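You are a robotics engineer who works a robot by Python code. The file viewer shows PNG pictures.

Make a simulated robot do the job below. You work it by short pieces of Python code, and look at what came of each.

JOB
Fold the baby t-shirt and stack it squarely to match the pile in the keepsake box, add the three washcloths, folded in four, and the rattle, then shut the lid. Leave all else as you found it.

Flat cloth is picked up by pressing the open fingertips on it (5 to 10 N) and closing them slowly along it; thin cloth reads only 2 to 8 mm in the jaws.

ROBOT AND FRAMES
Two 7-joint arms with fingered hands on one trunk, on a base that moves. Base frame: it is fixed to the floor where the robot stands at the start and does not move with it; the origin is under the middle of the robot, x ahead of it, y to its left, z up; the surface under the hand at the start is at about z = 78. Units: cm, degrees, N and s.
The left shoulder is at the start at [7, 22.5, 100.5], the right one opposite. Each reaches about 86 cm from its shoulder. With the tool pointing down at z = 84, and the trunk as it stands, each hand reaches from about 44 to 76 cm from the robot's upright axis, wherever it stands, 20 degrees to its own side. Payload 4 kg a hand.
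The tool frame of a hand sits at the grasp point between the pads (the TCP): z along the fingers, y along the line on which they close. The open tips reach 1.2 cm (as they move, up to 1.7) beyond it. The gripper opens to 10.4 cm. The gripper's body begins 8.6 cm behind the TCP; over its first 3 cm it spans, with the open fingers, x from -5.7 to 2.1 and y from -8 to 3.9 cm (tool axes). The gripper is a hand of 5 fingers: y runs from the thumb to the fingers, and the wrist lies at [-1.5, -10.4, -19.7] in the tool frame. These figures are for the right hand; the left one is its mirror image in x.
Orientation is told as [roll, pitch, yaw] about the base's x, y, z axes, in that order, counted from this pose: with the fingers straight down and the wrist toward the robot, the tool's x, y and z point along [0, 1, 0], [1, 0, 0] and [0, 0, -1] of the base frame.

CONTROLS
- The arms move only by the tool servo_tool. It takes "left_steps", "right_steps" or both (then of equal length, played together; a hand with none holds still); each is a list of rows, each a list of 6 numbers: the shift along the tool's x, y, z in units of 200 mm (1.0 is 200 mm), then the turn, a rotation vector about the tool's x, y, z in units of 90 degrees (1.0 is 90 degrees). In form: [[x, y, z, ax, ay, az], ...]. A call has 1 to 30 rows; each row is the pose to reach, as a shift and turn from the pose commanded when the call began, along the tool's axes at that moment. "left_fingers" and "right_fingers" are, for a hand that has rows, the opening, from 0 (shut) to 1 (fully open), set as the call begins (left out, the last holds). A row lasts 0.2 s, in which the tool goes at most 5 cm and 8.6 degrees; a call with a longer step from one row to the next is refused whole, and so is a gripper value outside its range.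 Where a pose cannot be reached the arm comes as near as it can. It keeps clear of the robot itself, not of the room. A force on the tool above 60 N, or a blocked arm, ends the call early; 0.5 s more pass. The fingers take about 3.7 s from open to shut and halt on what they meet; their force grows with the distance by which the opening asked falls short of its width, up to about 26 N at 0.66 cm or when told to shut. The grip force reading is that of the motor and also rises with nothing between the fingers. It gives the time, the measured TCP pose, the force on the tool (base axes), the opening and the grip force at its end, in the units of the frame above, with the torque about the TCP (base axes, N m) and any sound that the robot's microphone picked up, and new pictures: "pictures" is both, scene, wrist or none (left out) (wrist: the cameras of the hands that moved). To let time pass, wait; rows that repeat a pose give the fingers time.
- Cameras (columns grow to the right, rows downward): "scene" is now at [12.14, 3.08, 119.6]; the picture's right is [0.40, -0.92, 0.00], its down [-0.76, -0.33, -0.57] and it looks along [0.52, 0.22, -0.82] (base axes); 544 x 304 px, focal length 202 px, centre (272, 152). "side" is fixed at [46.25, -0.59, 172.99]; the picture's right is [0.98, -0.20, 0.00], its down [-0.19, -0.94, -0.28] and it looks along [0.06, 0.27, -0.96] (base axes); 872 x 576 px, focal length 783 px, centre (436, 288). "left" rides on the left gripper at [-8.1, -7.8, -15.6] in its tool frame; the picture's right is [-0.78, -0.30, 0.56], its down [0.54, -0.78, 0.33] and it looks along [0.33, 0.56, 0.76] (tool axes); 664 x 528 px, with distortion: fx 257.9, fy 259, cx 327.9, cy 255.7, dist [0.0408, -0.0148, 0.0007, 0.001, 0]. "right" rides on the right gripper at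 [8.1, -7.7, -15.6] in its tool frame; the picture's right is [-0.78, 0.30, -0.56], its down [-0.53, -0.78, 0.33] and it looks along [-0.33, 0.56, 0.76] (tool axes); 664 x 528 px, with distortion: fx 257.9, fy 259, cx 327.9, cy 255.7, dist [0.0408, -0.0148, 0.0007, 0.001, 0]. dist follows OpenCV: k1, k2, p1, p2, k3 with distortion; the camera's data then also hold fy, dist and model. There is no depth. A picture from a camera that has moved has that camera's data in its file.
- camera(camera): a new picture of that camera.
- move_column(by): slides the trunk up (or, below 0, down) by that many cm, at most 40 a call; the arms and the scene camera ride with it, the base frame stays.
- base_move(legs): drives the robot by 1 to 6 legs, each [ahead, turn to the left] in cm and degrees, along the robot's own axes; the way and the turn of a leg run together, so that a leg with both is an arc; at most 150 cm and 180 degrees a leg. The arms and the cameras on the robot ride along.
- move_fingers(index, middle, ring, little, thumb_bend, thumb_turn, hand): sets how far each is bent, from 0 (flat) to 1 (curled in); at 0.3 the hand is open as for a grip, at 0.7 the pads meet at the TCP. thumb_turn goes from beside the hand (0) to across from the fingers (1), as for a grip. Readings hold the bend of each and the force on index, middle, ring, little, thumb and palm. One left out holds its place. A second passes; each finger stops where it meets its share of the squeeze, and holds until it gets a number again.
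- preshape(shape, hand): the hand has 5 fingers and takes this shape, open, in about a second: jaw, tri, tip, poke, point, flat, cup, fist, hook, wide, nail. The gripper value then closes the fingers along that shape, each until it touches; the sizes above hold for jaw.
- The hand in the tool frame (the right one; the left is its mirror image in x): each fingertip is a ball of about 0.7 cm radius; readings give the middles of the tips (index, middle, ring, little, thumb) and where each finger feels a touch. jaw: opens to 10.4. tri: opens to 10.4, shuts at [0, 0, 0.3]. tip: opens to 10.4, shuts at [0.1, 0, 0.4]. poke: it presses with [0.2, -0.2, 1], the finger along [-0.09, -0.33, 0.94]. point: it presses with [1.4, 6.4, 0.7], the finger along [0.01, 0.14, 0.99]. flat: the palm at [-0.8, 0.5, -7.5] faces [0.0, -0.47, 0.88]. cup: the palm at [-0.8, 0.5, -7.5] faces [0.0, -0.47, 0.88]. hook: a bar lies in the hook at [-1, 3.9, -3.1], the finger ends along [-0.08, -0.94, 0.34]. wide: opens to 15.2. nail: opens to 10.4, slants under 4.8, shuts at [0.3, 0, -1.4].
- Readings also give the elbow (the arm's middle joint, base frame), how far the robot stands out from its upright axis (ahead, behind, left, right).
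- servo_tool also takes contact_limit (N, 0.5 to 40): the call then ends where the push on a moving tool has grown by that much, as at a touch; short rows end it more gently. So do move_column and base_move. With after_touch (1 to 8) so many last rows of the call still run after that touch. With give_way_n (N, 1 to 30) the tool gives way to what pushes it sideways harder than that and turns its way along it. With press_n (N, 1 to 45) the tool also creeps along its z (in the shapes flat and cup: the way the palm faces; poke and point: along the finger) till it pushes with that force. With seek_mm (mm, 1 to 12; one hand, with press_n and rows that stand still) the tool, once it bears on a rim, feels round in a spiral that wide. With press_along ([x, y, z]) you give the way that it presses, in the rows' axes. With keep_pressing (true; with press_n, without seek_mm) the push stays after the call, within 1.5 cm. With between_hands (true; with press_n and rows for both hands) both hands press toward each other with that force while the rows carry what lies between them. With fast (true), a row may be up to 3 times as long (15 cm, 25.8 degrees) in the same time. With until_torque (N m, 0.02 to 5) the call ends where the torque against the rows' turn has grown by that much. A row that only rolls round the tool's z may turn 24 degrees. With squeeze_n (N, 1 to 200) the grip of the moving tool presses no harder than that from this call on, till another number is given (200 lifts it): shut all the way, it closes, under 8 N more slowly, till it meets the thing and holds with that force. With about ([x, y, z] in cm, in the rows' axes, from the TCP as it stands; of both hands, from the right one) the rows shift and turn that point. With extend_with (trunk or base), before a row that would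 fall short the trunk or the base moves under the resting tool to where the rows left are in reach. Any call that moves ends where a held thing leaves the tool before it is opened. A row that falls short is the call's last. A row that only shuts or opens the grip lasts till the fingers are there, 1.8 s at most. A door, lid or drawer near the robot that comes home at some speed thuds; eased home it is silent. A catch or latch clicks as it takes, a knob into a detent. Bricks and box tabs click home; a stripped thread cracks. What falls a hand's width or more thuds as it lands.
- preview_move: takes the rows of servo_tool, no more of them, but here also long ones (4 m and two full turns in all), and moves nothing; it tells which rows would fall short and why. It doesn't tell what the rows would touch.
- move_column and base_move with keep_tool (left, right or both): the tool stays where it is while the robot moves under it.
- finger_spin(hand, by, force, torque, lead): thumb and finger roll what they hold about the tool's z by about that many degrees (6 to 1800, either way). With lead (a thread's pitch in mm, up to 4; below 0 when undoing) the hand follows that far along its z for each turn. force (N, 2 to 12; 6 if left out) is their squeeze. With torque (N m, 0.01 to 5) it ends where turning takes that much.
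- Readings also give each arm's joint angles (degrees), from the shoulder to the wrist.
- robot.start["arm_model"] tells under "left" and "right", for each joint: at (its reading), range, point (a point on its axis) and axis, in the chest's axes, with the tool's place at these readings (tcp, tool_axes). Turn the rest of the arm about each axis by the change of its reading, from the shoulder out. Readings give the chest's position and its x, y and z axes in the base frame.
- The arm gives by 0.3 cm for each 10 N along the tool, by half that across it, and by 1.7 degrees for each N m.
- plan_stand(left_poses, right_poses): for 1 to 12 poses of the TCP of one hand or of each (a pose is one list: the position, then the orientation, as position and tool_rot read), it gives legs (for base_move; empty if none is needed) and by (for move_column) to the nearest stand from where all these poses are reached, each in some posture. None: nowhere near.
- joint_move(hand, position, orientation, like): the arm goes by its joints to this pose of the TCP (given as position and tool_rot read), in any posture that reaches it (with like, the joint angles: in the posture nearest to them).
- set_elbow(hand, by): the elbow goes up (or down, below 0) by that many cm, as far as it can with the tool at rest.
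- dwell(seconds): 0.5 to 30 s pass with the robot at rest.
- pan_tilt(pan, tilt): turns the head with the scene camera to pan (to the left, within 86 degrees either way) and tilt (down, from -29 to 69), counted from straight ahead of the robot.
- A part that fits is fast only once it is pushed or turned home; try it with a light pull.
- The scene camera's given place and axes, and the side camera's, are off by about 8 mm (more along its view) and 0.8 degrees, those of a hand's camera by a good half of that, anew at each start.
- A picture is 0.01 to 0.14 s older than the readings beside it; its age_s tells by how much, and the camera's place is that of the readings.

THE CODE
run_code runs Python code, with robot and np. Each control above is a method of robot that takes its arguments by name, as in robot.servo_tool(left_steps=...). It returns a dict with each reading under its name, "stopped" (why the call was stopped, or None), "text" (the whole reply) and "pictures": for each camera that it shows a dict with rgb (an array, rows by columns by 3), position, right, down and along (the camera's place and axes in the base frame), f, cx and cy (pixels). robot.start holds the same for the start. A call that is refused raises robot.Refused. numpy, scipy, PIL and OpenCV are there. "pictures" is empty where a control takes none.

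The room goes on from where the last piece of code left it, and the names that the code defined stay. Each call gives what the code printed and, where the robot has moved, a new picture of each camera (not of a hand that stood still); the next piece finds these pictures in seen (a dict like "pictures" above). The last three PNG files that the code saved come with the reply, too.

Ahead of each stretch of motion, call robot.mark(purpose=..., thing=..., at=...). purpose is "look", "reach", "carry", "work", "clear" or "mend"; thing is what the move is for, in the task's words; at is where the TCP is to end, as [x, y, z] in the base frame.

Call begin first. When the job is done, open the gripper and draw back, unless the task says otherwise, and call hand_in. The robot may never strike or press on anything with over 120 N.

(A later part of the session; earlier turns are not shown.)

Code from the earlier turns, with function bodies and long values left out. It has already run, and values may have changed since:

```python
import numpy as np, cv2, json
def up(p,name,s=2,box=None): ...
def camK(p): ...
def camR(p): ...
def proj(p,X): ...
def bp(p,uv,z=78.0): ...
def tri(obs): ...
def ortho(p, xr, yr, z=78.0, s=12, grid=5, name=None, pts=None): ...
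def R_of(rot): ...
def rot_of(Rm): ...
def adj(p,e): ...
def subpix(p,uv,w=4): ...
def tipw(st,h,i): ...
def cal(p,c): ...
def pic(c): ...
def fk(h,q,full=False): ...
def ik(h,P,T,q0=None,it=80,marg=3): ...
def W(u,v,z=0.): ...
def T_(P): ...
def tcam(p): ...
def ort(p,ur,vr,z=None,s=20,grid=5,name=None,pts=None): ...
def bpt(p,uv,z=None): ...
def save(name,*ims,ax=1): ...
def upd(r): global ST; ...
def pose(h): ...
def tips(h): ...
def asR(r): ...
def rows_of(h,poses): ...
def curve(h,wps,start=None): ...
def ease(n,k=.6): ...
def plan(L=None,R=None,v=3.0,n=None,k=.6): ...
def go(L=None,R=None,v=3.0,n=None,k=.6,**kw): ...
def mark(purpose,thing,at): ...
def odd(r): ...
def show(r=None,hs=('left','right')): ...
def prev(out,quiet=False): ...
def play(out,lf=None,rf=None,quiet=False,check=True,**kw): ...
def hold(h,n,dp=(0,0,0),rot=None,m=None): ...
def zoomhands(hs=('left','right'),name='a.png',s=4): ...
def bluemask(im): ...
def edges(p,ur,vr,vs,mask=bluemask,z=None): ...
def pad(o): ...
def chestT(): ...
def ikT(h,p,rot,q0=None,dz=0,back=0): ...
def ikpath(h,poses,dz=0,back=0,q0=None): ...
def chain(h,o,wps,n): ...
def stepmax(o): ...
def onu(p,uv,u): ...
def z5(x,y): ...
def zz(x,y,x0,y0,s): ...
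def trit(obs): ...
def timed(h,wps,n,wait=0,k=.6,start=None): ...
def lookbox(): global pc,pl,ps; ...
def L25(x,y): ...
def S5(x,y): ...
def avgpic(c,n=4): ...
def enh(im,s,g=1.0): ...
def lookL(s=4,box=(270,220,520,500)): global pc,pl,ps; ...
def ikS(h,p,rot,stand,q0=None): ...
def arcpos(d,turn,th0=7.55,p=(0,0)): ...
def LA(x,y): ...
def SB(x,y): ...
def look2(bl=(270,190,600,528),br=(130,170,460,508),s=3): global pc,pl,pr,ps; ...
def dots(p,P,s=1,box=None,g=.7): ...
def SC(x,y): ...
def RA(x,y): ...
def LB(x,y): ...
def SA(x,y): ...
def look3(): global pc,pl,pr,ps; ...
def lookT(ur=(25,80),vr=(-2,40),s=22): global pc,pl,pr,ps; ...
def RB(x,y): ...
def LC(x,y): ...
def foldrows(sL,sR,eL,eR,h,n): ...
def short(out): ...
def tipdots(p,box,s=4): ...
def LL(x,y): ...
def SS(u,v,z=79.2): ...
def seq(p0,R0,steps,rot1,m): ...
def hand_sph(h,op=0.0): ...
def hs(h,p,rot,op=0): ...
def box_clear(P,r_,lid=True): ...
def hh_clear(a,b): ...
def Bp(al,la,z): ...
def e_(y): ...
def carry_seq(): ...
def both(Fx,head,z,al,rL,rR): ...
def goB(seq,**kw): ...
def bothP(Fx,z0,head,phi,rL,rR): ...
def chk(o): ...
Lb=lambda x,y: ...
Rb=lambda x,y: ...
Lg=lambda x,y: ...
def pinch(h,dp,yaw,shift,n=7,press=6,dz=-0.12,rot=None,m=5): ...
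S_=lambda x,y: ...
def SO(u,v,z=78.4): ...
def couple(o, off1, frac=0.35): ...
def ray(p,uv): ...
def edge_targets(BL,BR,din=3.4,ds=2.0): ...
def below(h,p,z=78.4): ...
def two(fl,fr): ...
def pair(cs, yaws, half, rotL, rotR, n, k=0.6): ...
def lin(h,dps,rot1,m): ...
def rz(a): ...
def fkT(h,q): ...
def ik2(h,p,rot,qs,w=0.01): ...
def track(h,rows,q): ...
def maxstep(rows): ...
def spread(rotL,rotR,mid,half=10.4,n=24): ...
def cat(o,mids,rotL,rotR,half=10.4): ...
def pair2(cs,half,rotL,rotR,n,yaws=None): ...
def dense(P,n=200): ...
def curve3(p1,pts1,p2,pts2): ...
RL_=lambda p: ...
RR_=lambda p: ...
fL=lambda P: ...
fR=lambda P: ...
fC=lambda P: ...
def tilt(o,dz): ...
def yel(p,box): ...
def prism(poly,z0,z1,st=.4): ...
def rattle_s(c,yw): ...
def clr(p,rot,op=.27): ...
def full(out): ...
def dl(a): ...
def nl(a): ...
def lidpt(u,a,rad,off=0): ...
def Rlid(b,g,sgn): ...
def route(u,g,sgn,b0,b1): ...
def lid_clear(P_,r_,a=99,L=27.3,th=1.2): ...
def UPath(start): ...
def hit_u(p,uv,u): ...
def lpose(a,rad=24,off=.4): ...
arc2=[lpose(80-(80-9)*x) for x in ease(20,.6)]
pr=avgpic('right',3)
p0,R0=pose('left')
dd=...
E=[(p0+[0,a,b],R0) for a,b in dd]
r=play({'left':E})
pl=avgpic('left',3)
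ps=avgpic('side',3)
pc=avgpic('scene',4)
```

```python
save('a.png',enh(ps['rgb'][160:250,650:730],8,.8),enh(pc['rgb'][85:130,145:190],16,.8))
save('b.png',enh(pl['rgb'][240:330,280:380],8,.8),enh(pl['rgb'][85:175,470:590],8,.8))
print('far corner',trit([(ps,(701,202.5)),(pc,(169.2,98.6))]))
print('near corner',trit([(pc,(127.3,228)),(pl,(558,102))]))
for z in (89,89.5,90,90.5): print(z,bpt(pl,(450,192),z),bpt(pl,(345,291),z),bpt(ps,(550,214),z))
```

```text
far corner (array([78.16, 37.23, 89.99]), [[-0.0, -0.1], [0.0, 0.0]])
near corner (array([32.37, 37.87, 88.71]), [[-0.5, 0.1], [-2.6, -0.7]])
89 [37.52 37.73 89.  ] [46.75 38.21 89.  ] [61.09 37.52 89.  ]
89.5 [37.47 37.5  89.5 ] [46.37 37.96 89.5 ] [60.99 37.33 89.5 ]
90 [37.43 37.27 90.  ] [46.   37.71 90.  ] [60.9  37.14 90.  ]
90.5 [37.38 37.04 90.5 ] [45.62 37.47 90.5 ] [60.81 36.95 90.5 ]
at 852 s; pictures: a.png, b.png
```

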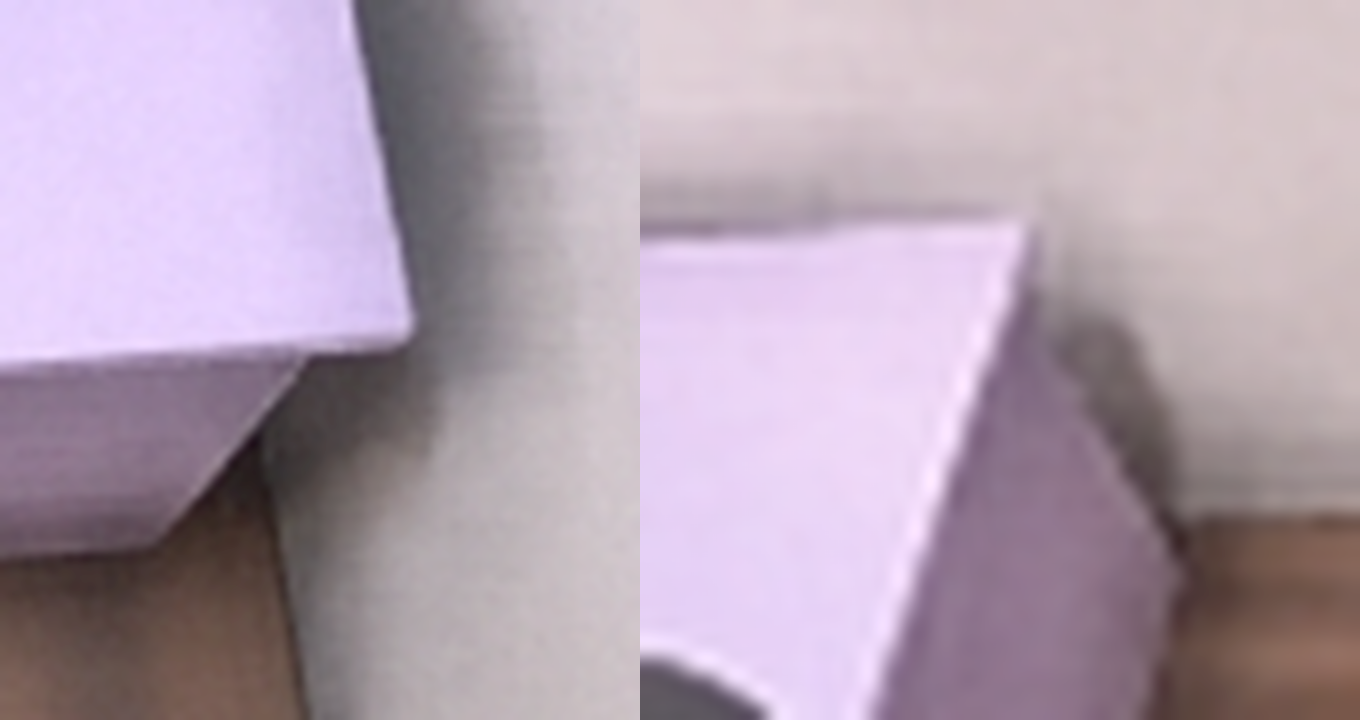

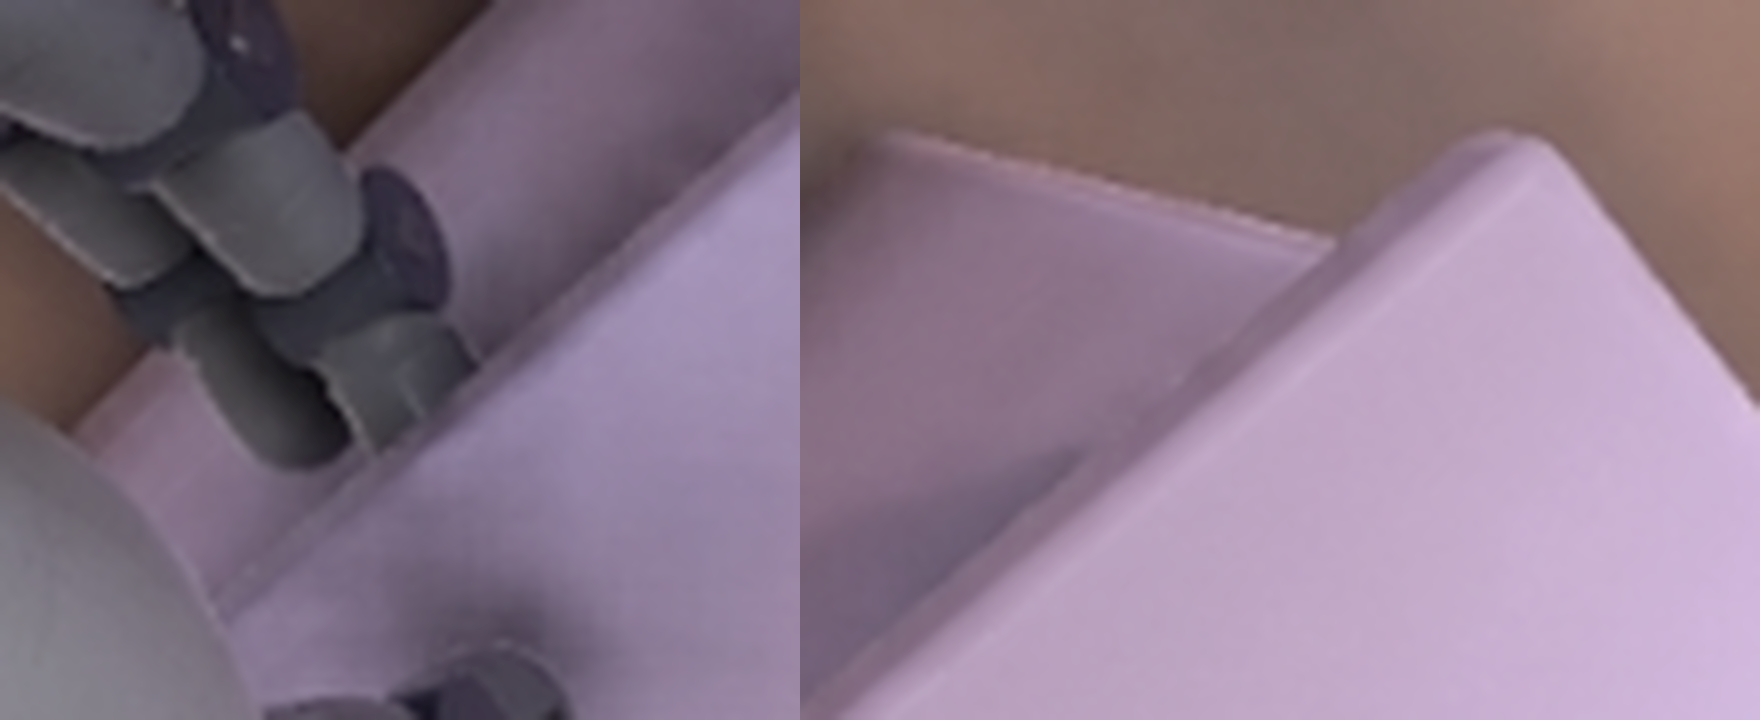

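```python
cmd=E[-1][0].copy(); print(cmd,pose('left')[0])
```

```text
[47.97 38.17 88.75] [48.   37.74 89.47]
at 852 s; pictures: none, as the robot has not moved
```

```python
pm,Rm_=pose('left')
tg=[(38.1,89.5),(38.0,90.2),(37.85,90.55),(37.7,90.55),(37.65,90.3),(37.65,90.0),(37.65,89.7),(37.65,89.4),(37.65,89.15),(37.65,88.9)]
E2=[(pm+(np.array([47.97,a,b])-cmd),Rm_) for a,b in tg]
mark('mend','lid',(47.97,37.65,88.9))
r=play({'left':E2},check=False)
print(r.get('left_touch'),tips('left'),r['text'][-250:])
pl=avgpic('left',3); ps=avgpic('side',3); pc=avgpic('scene',4)
save('a.png',enh(ps['rgb'][160:250,650:730],8,.8),enh(pc['rgb'][85:130,145:190],16,.8))
save('b.png',enh(pl['rgb'][200:330,250:400],6,.8),enh(pc['rgb'][190:250,10:160],6,.8))
```

```text
t 854.2 stopped: None {'heard': 'thud', 'stops so far': 1}
  left [48.07 37.69 89.  ] [ 14.9   56.9  -90.35] F [ 4.22  4.7  -0.2 ] w 2.24 gf 0.1 [0.0, 0.0, 0.1, 0.1, 0.0, 0.0]
None [[47.31 37.1  87.03]
 [48.95 36.81 87.38]
 [49.02 33.07 92.85]
 [50.1  32.39 93.45]
 [48.13 39.03 90.51]] t x, y, heading: [6.89, 1.25, -15.4]
stands out: [55.0, 27.0, 54.0, 54.0]
chest position: [6.92, 1.21, 122.48]
chest axes: [[0.9638, -0.2665, -0.0002], [0.2665, 0.9638, 0.0], [0.0002, 0.0, 1.0]]
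head pan, tilt: [5.0, 58.0]
heard: thud
stops so far: 1
at 854 s; pictures: scene, left, side, a.png, b.png
```

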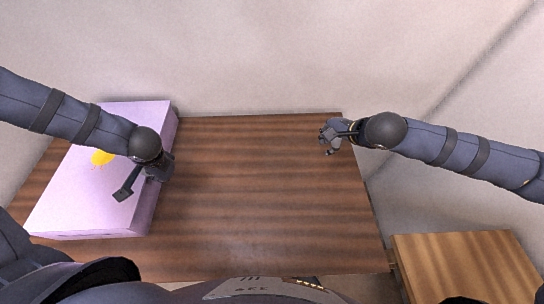

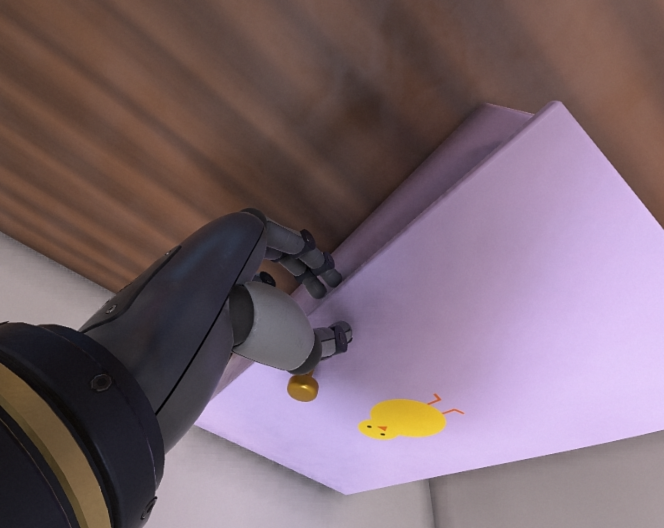

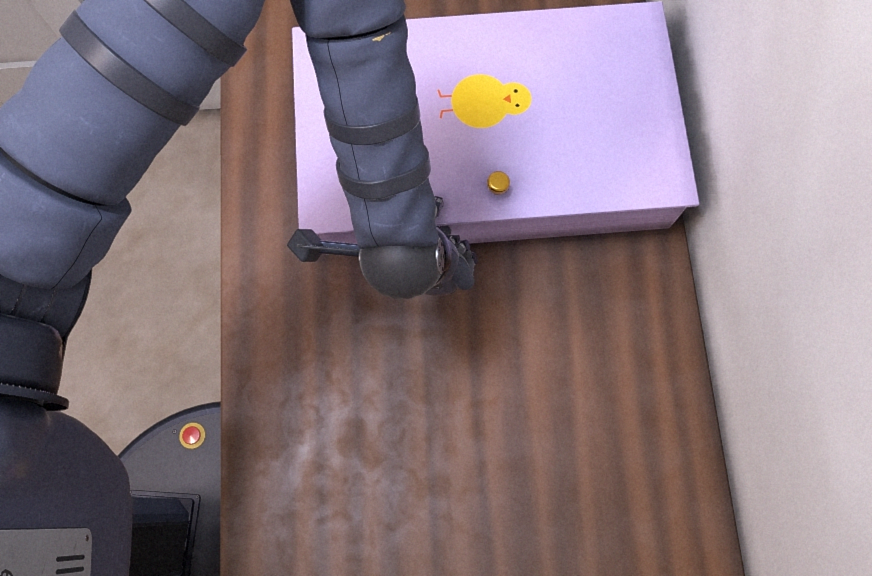

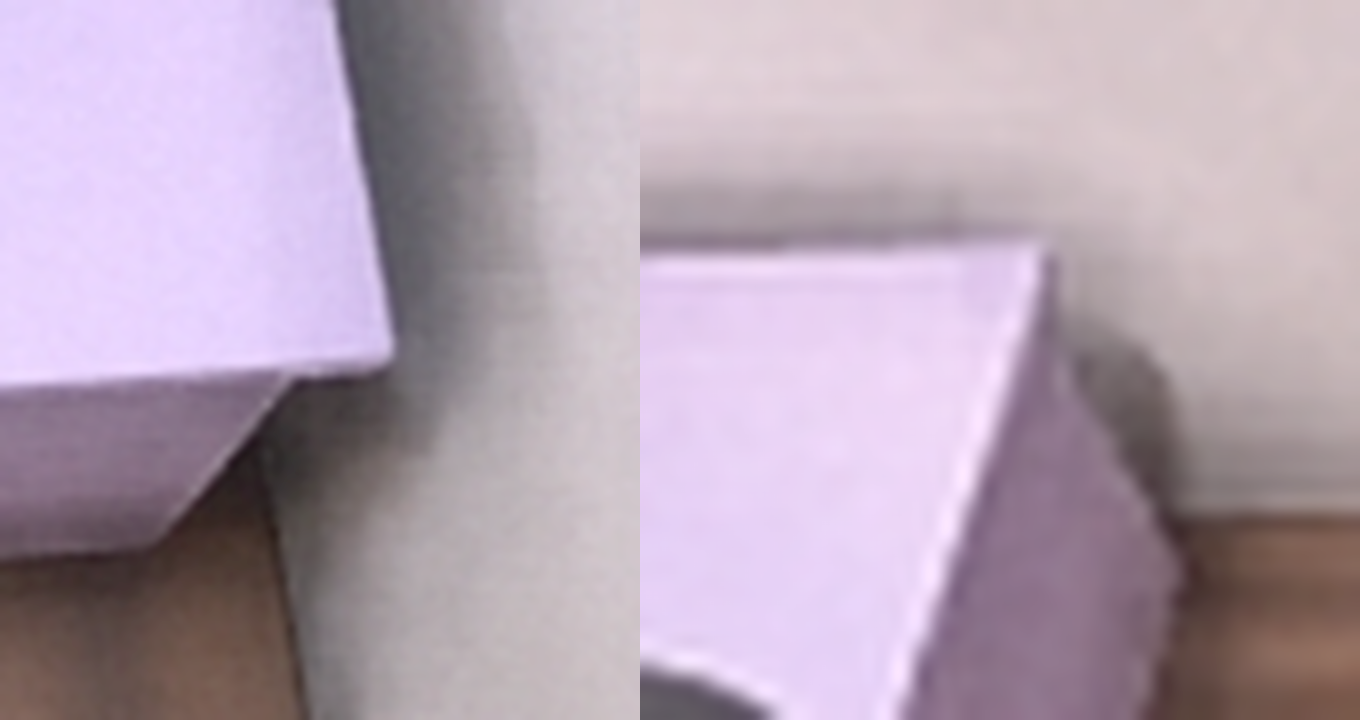

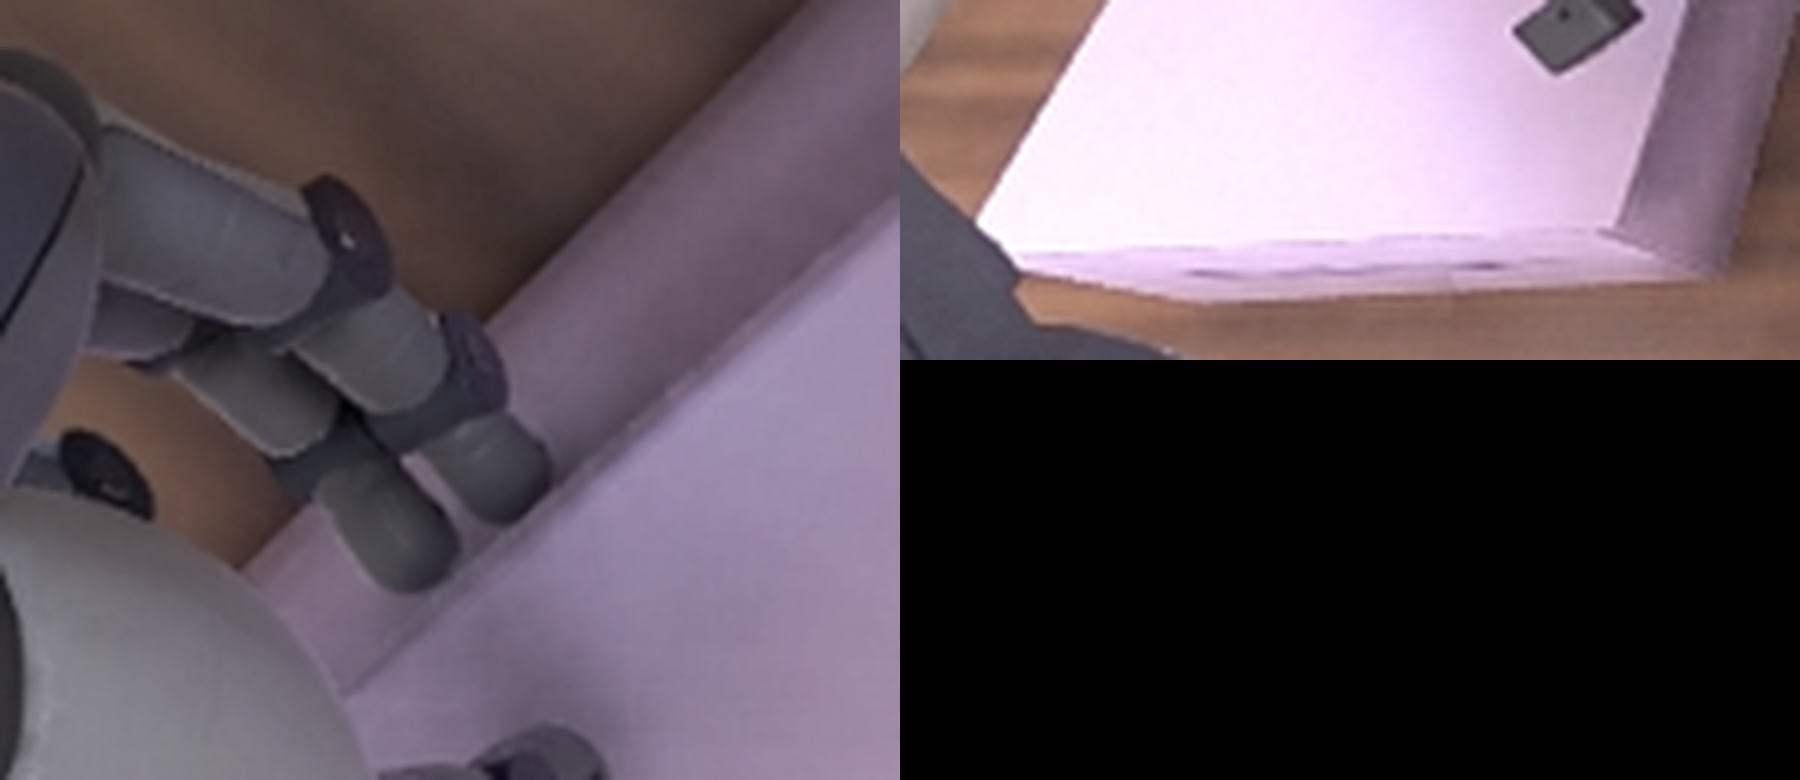

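```python
Wd=timed('left',[((48.2,34.5,89.2),[14,55,-89]),((50,26,92),[8,38,-78]),((52,19,96),[0,15,-55])],14)
print(maxstep(Wd),full({'left':Wd})); chk(two(Wd,hold('right',14)))
mark('clear','lid',Wd[-1][0])
r=play({'left':Wd},lf=0.8)
pl=avgpic('left',3); ps=avgpic('side',3); pc=avgpic('scene',4)
print('far corner',trit([(ps,(698.8,205)),(pc,(170.2,100.2))]))
save('a.png',enh(pl['rgb'],1.8,.8)); save('b.png',enh(ps['rgb'][0:280,270:720],2.4,.8),enh(pc['rgb'][85:250,10:190],4,.8))
```

```text
(np.float64(5.9921954181822725), np.float64(2.2013360602008025)) OK
hh 24.7 box [np.float64(1.4), np.float64(22.1)]
t 857.4 stopped: None {'stops so far': 1}
  left [51.98 18.98 96.01] [  0.1   15.1  -54.85] F [0.85 2.74 0.2 ] w 8.45 gf 0.1 [0.1, 0.0, 0.0, 0.0, 0.0, 0.0]
far corner (array([78.22, 37.32, 89.04]), [[-0.1, -0.2], [0.1, -0.0]])
at 857 s; pictures: scene, left, side, a.png, b.png
```

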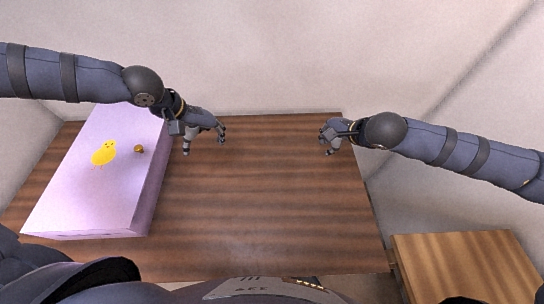

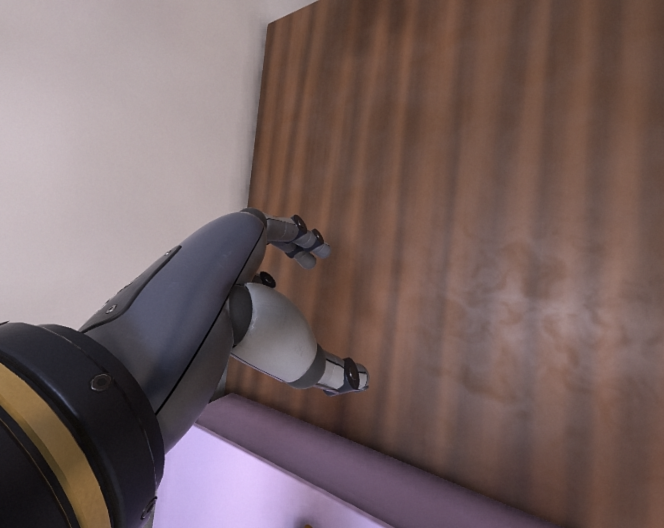

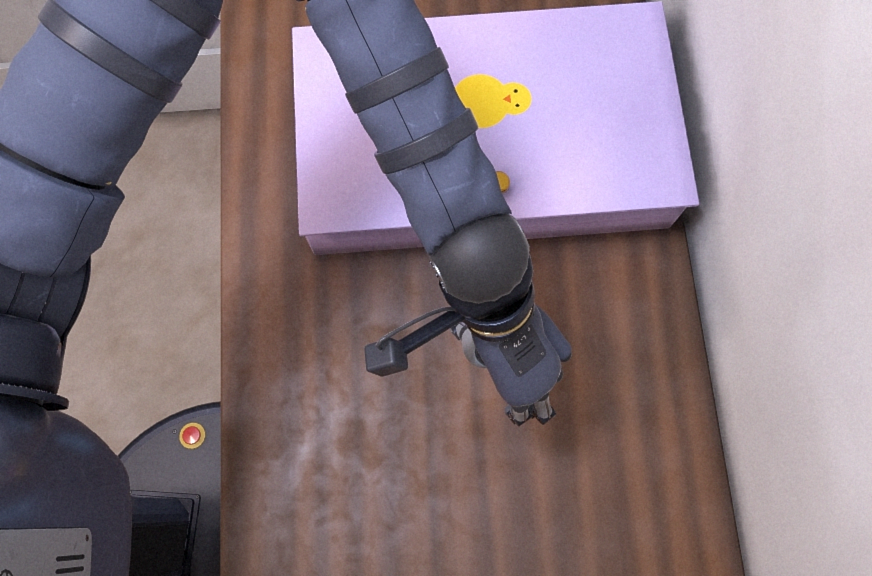

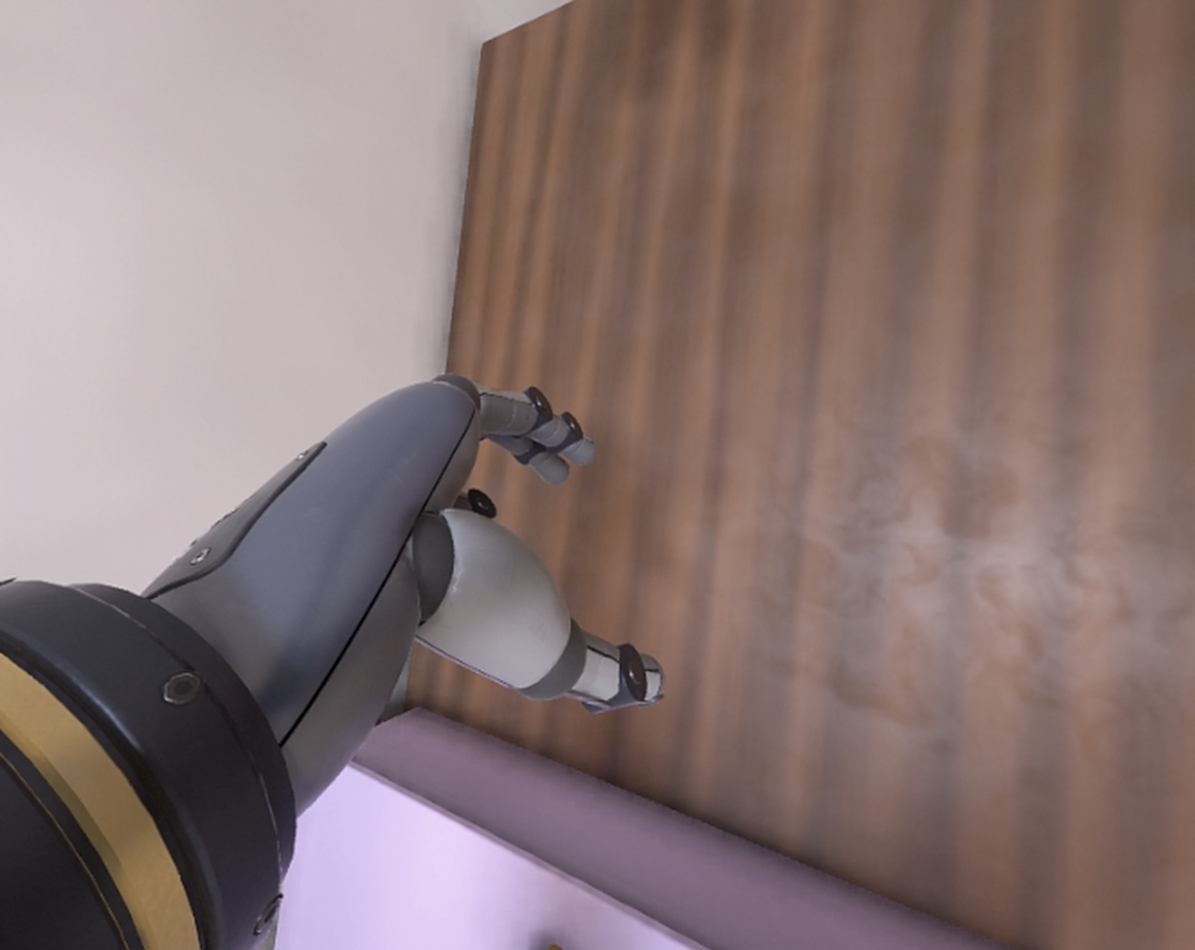

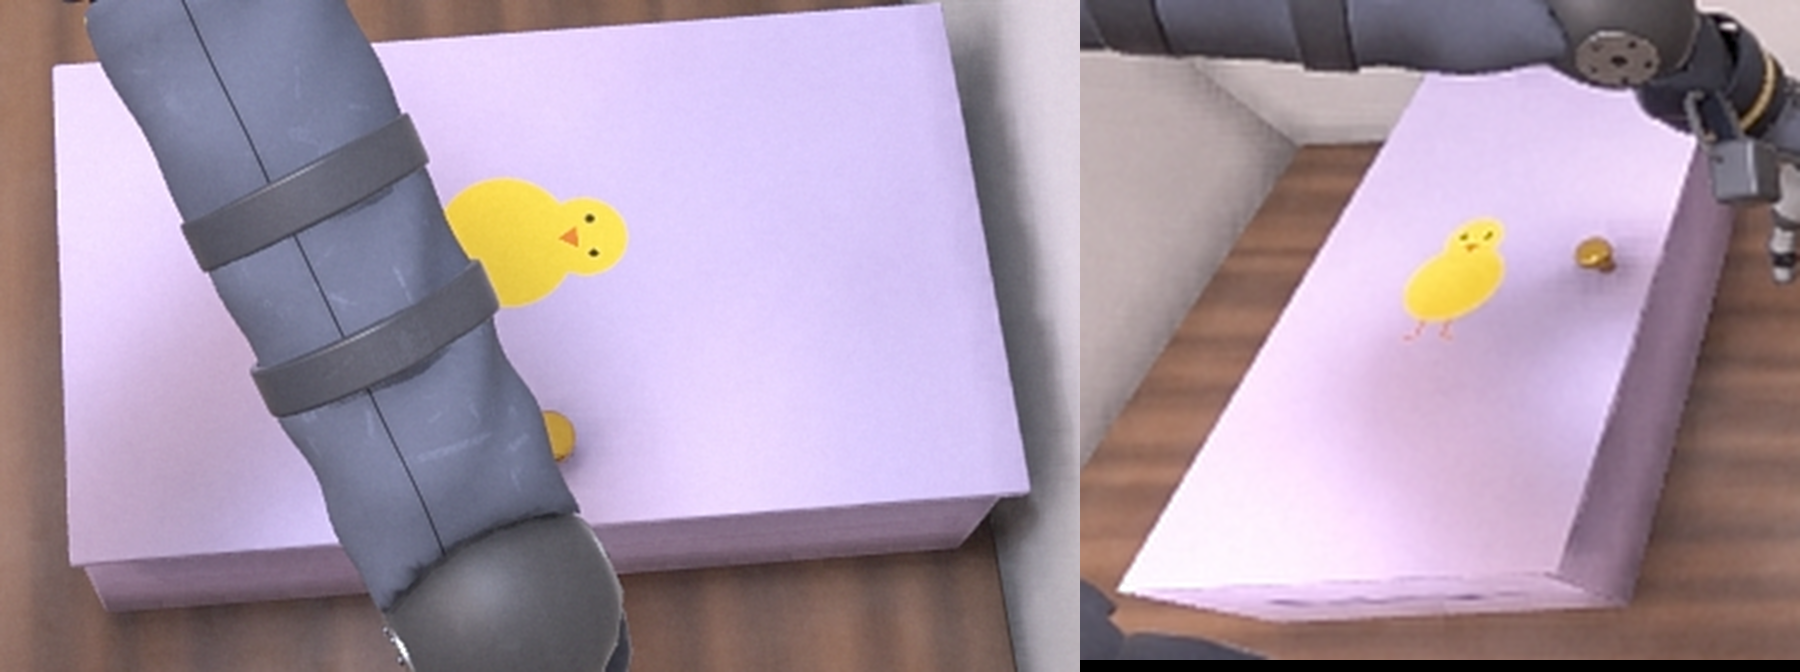

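Request:
hand_in()

```text
Handed in.
```

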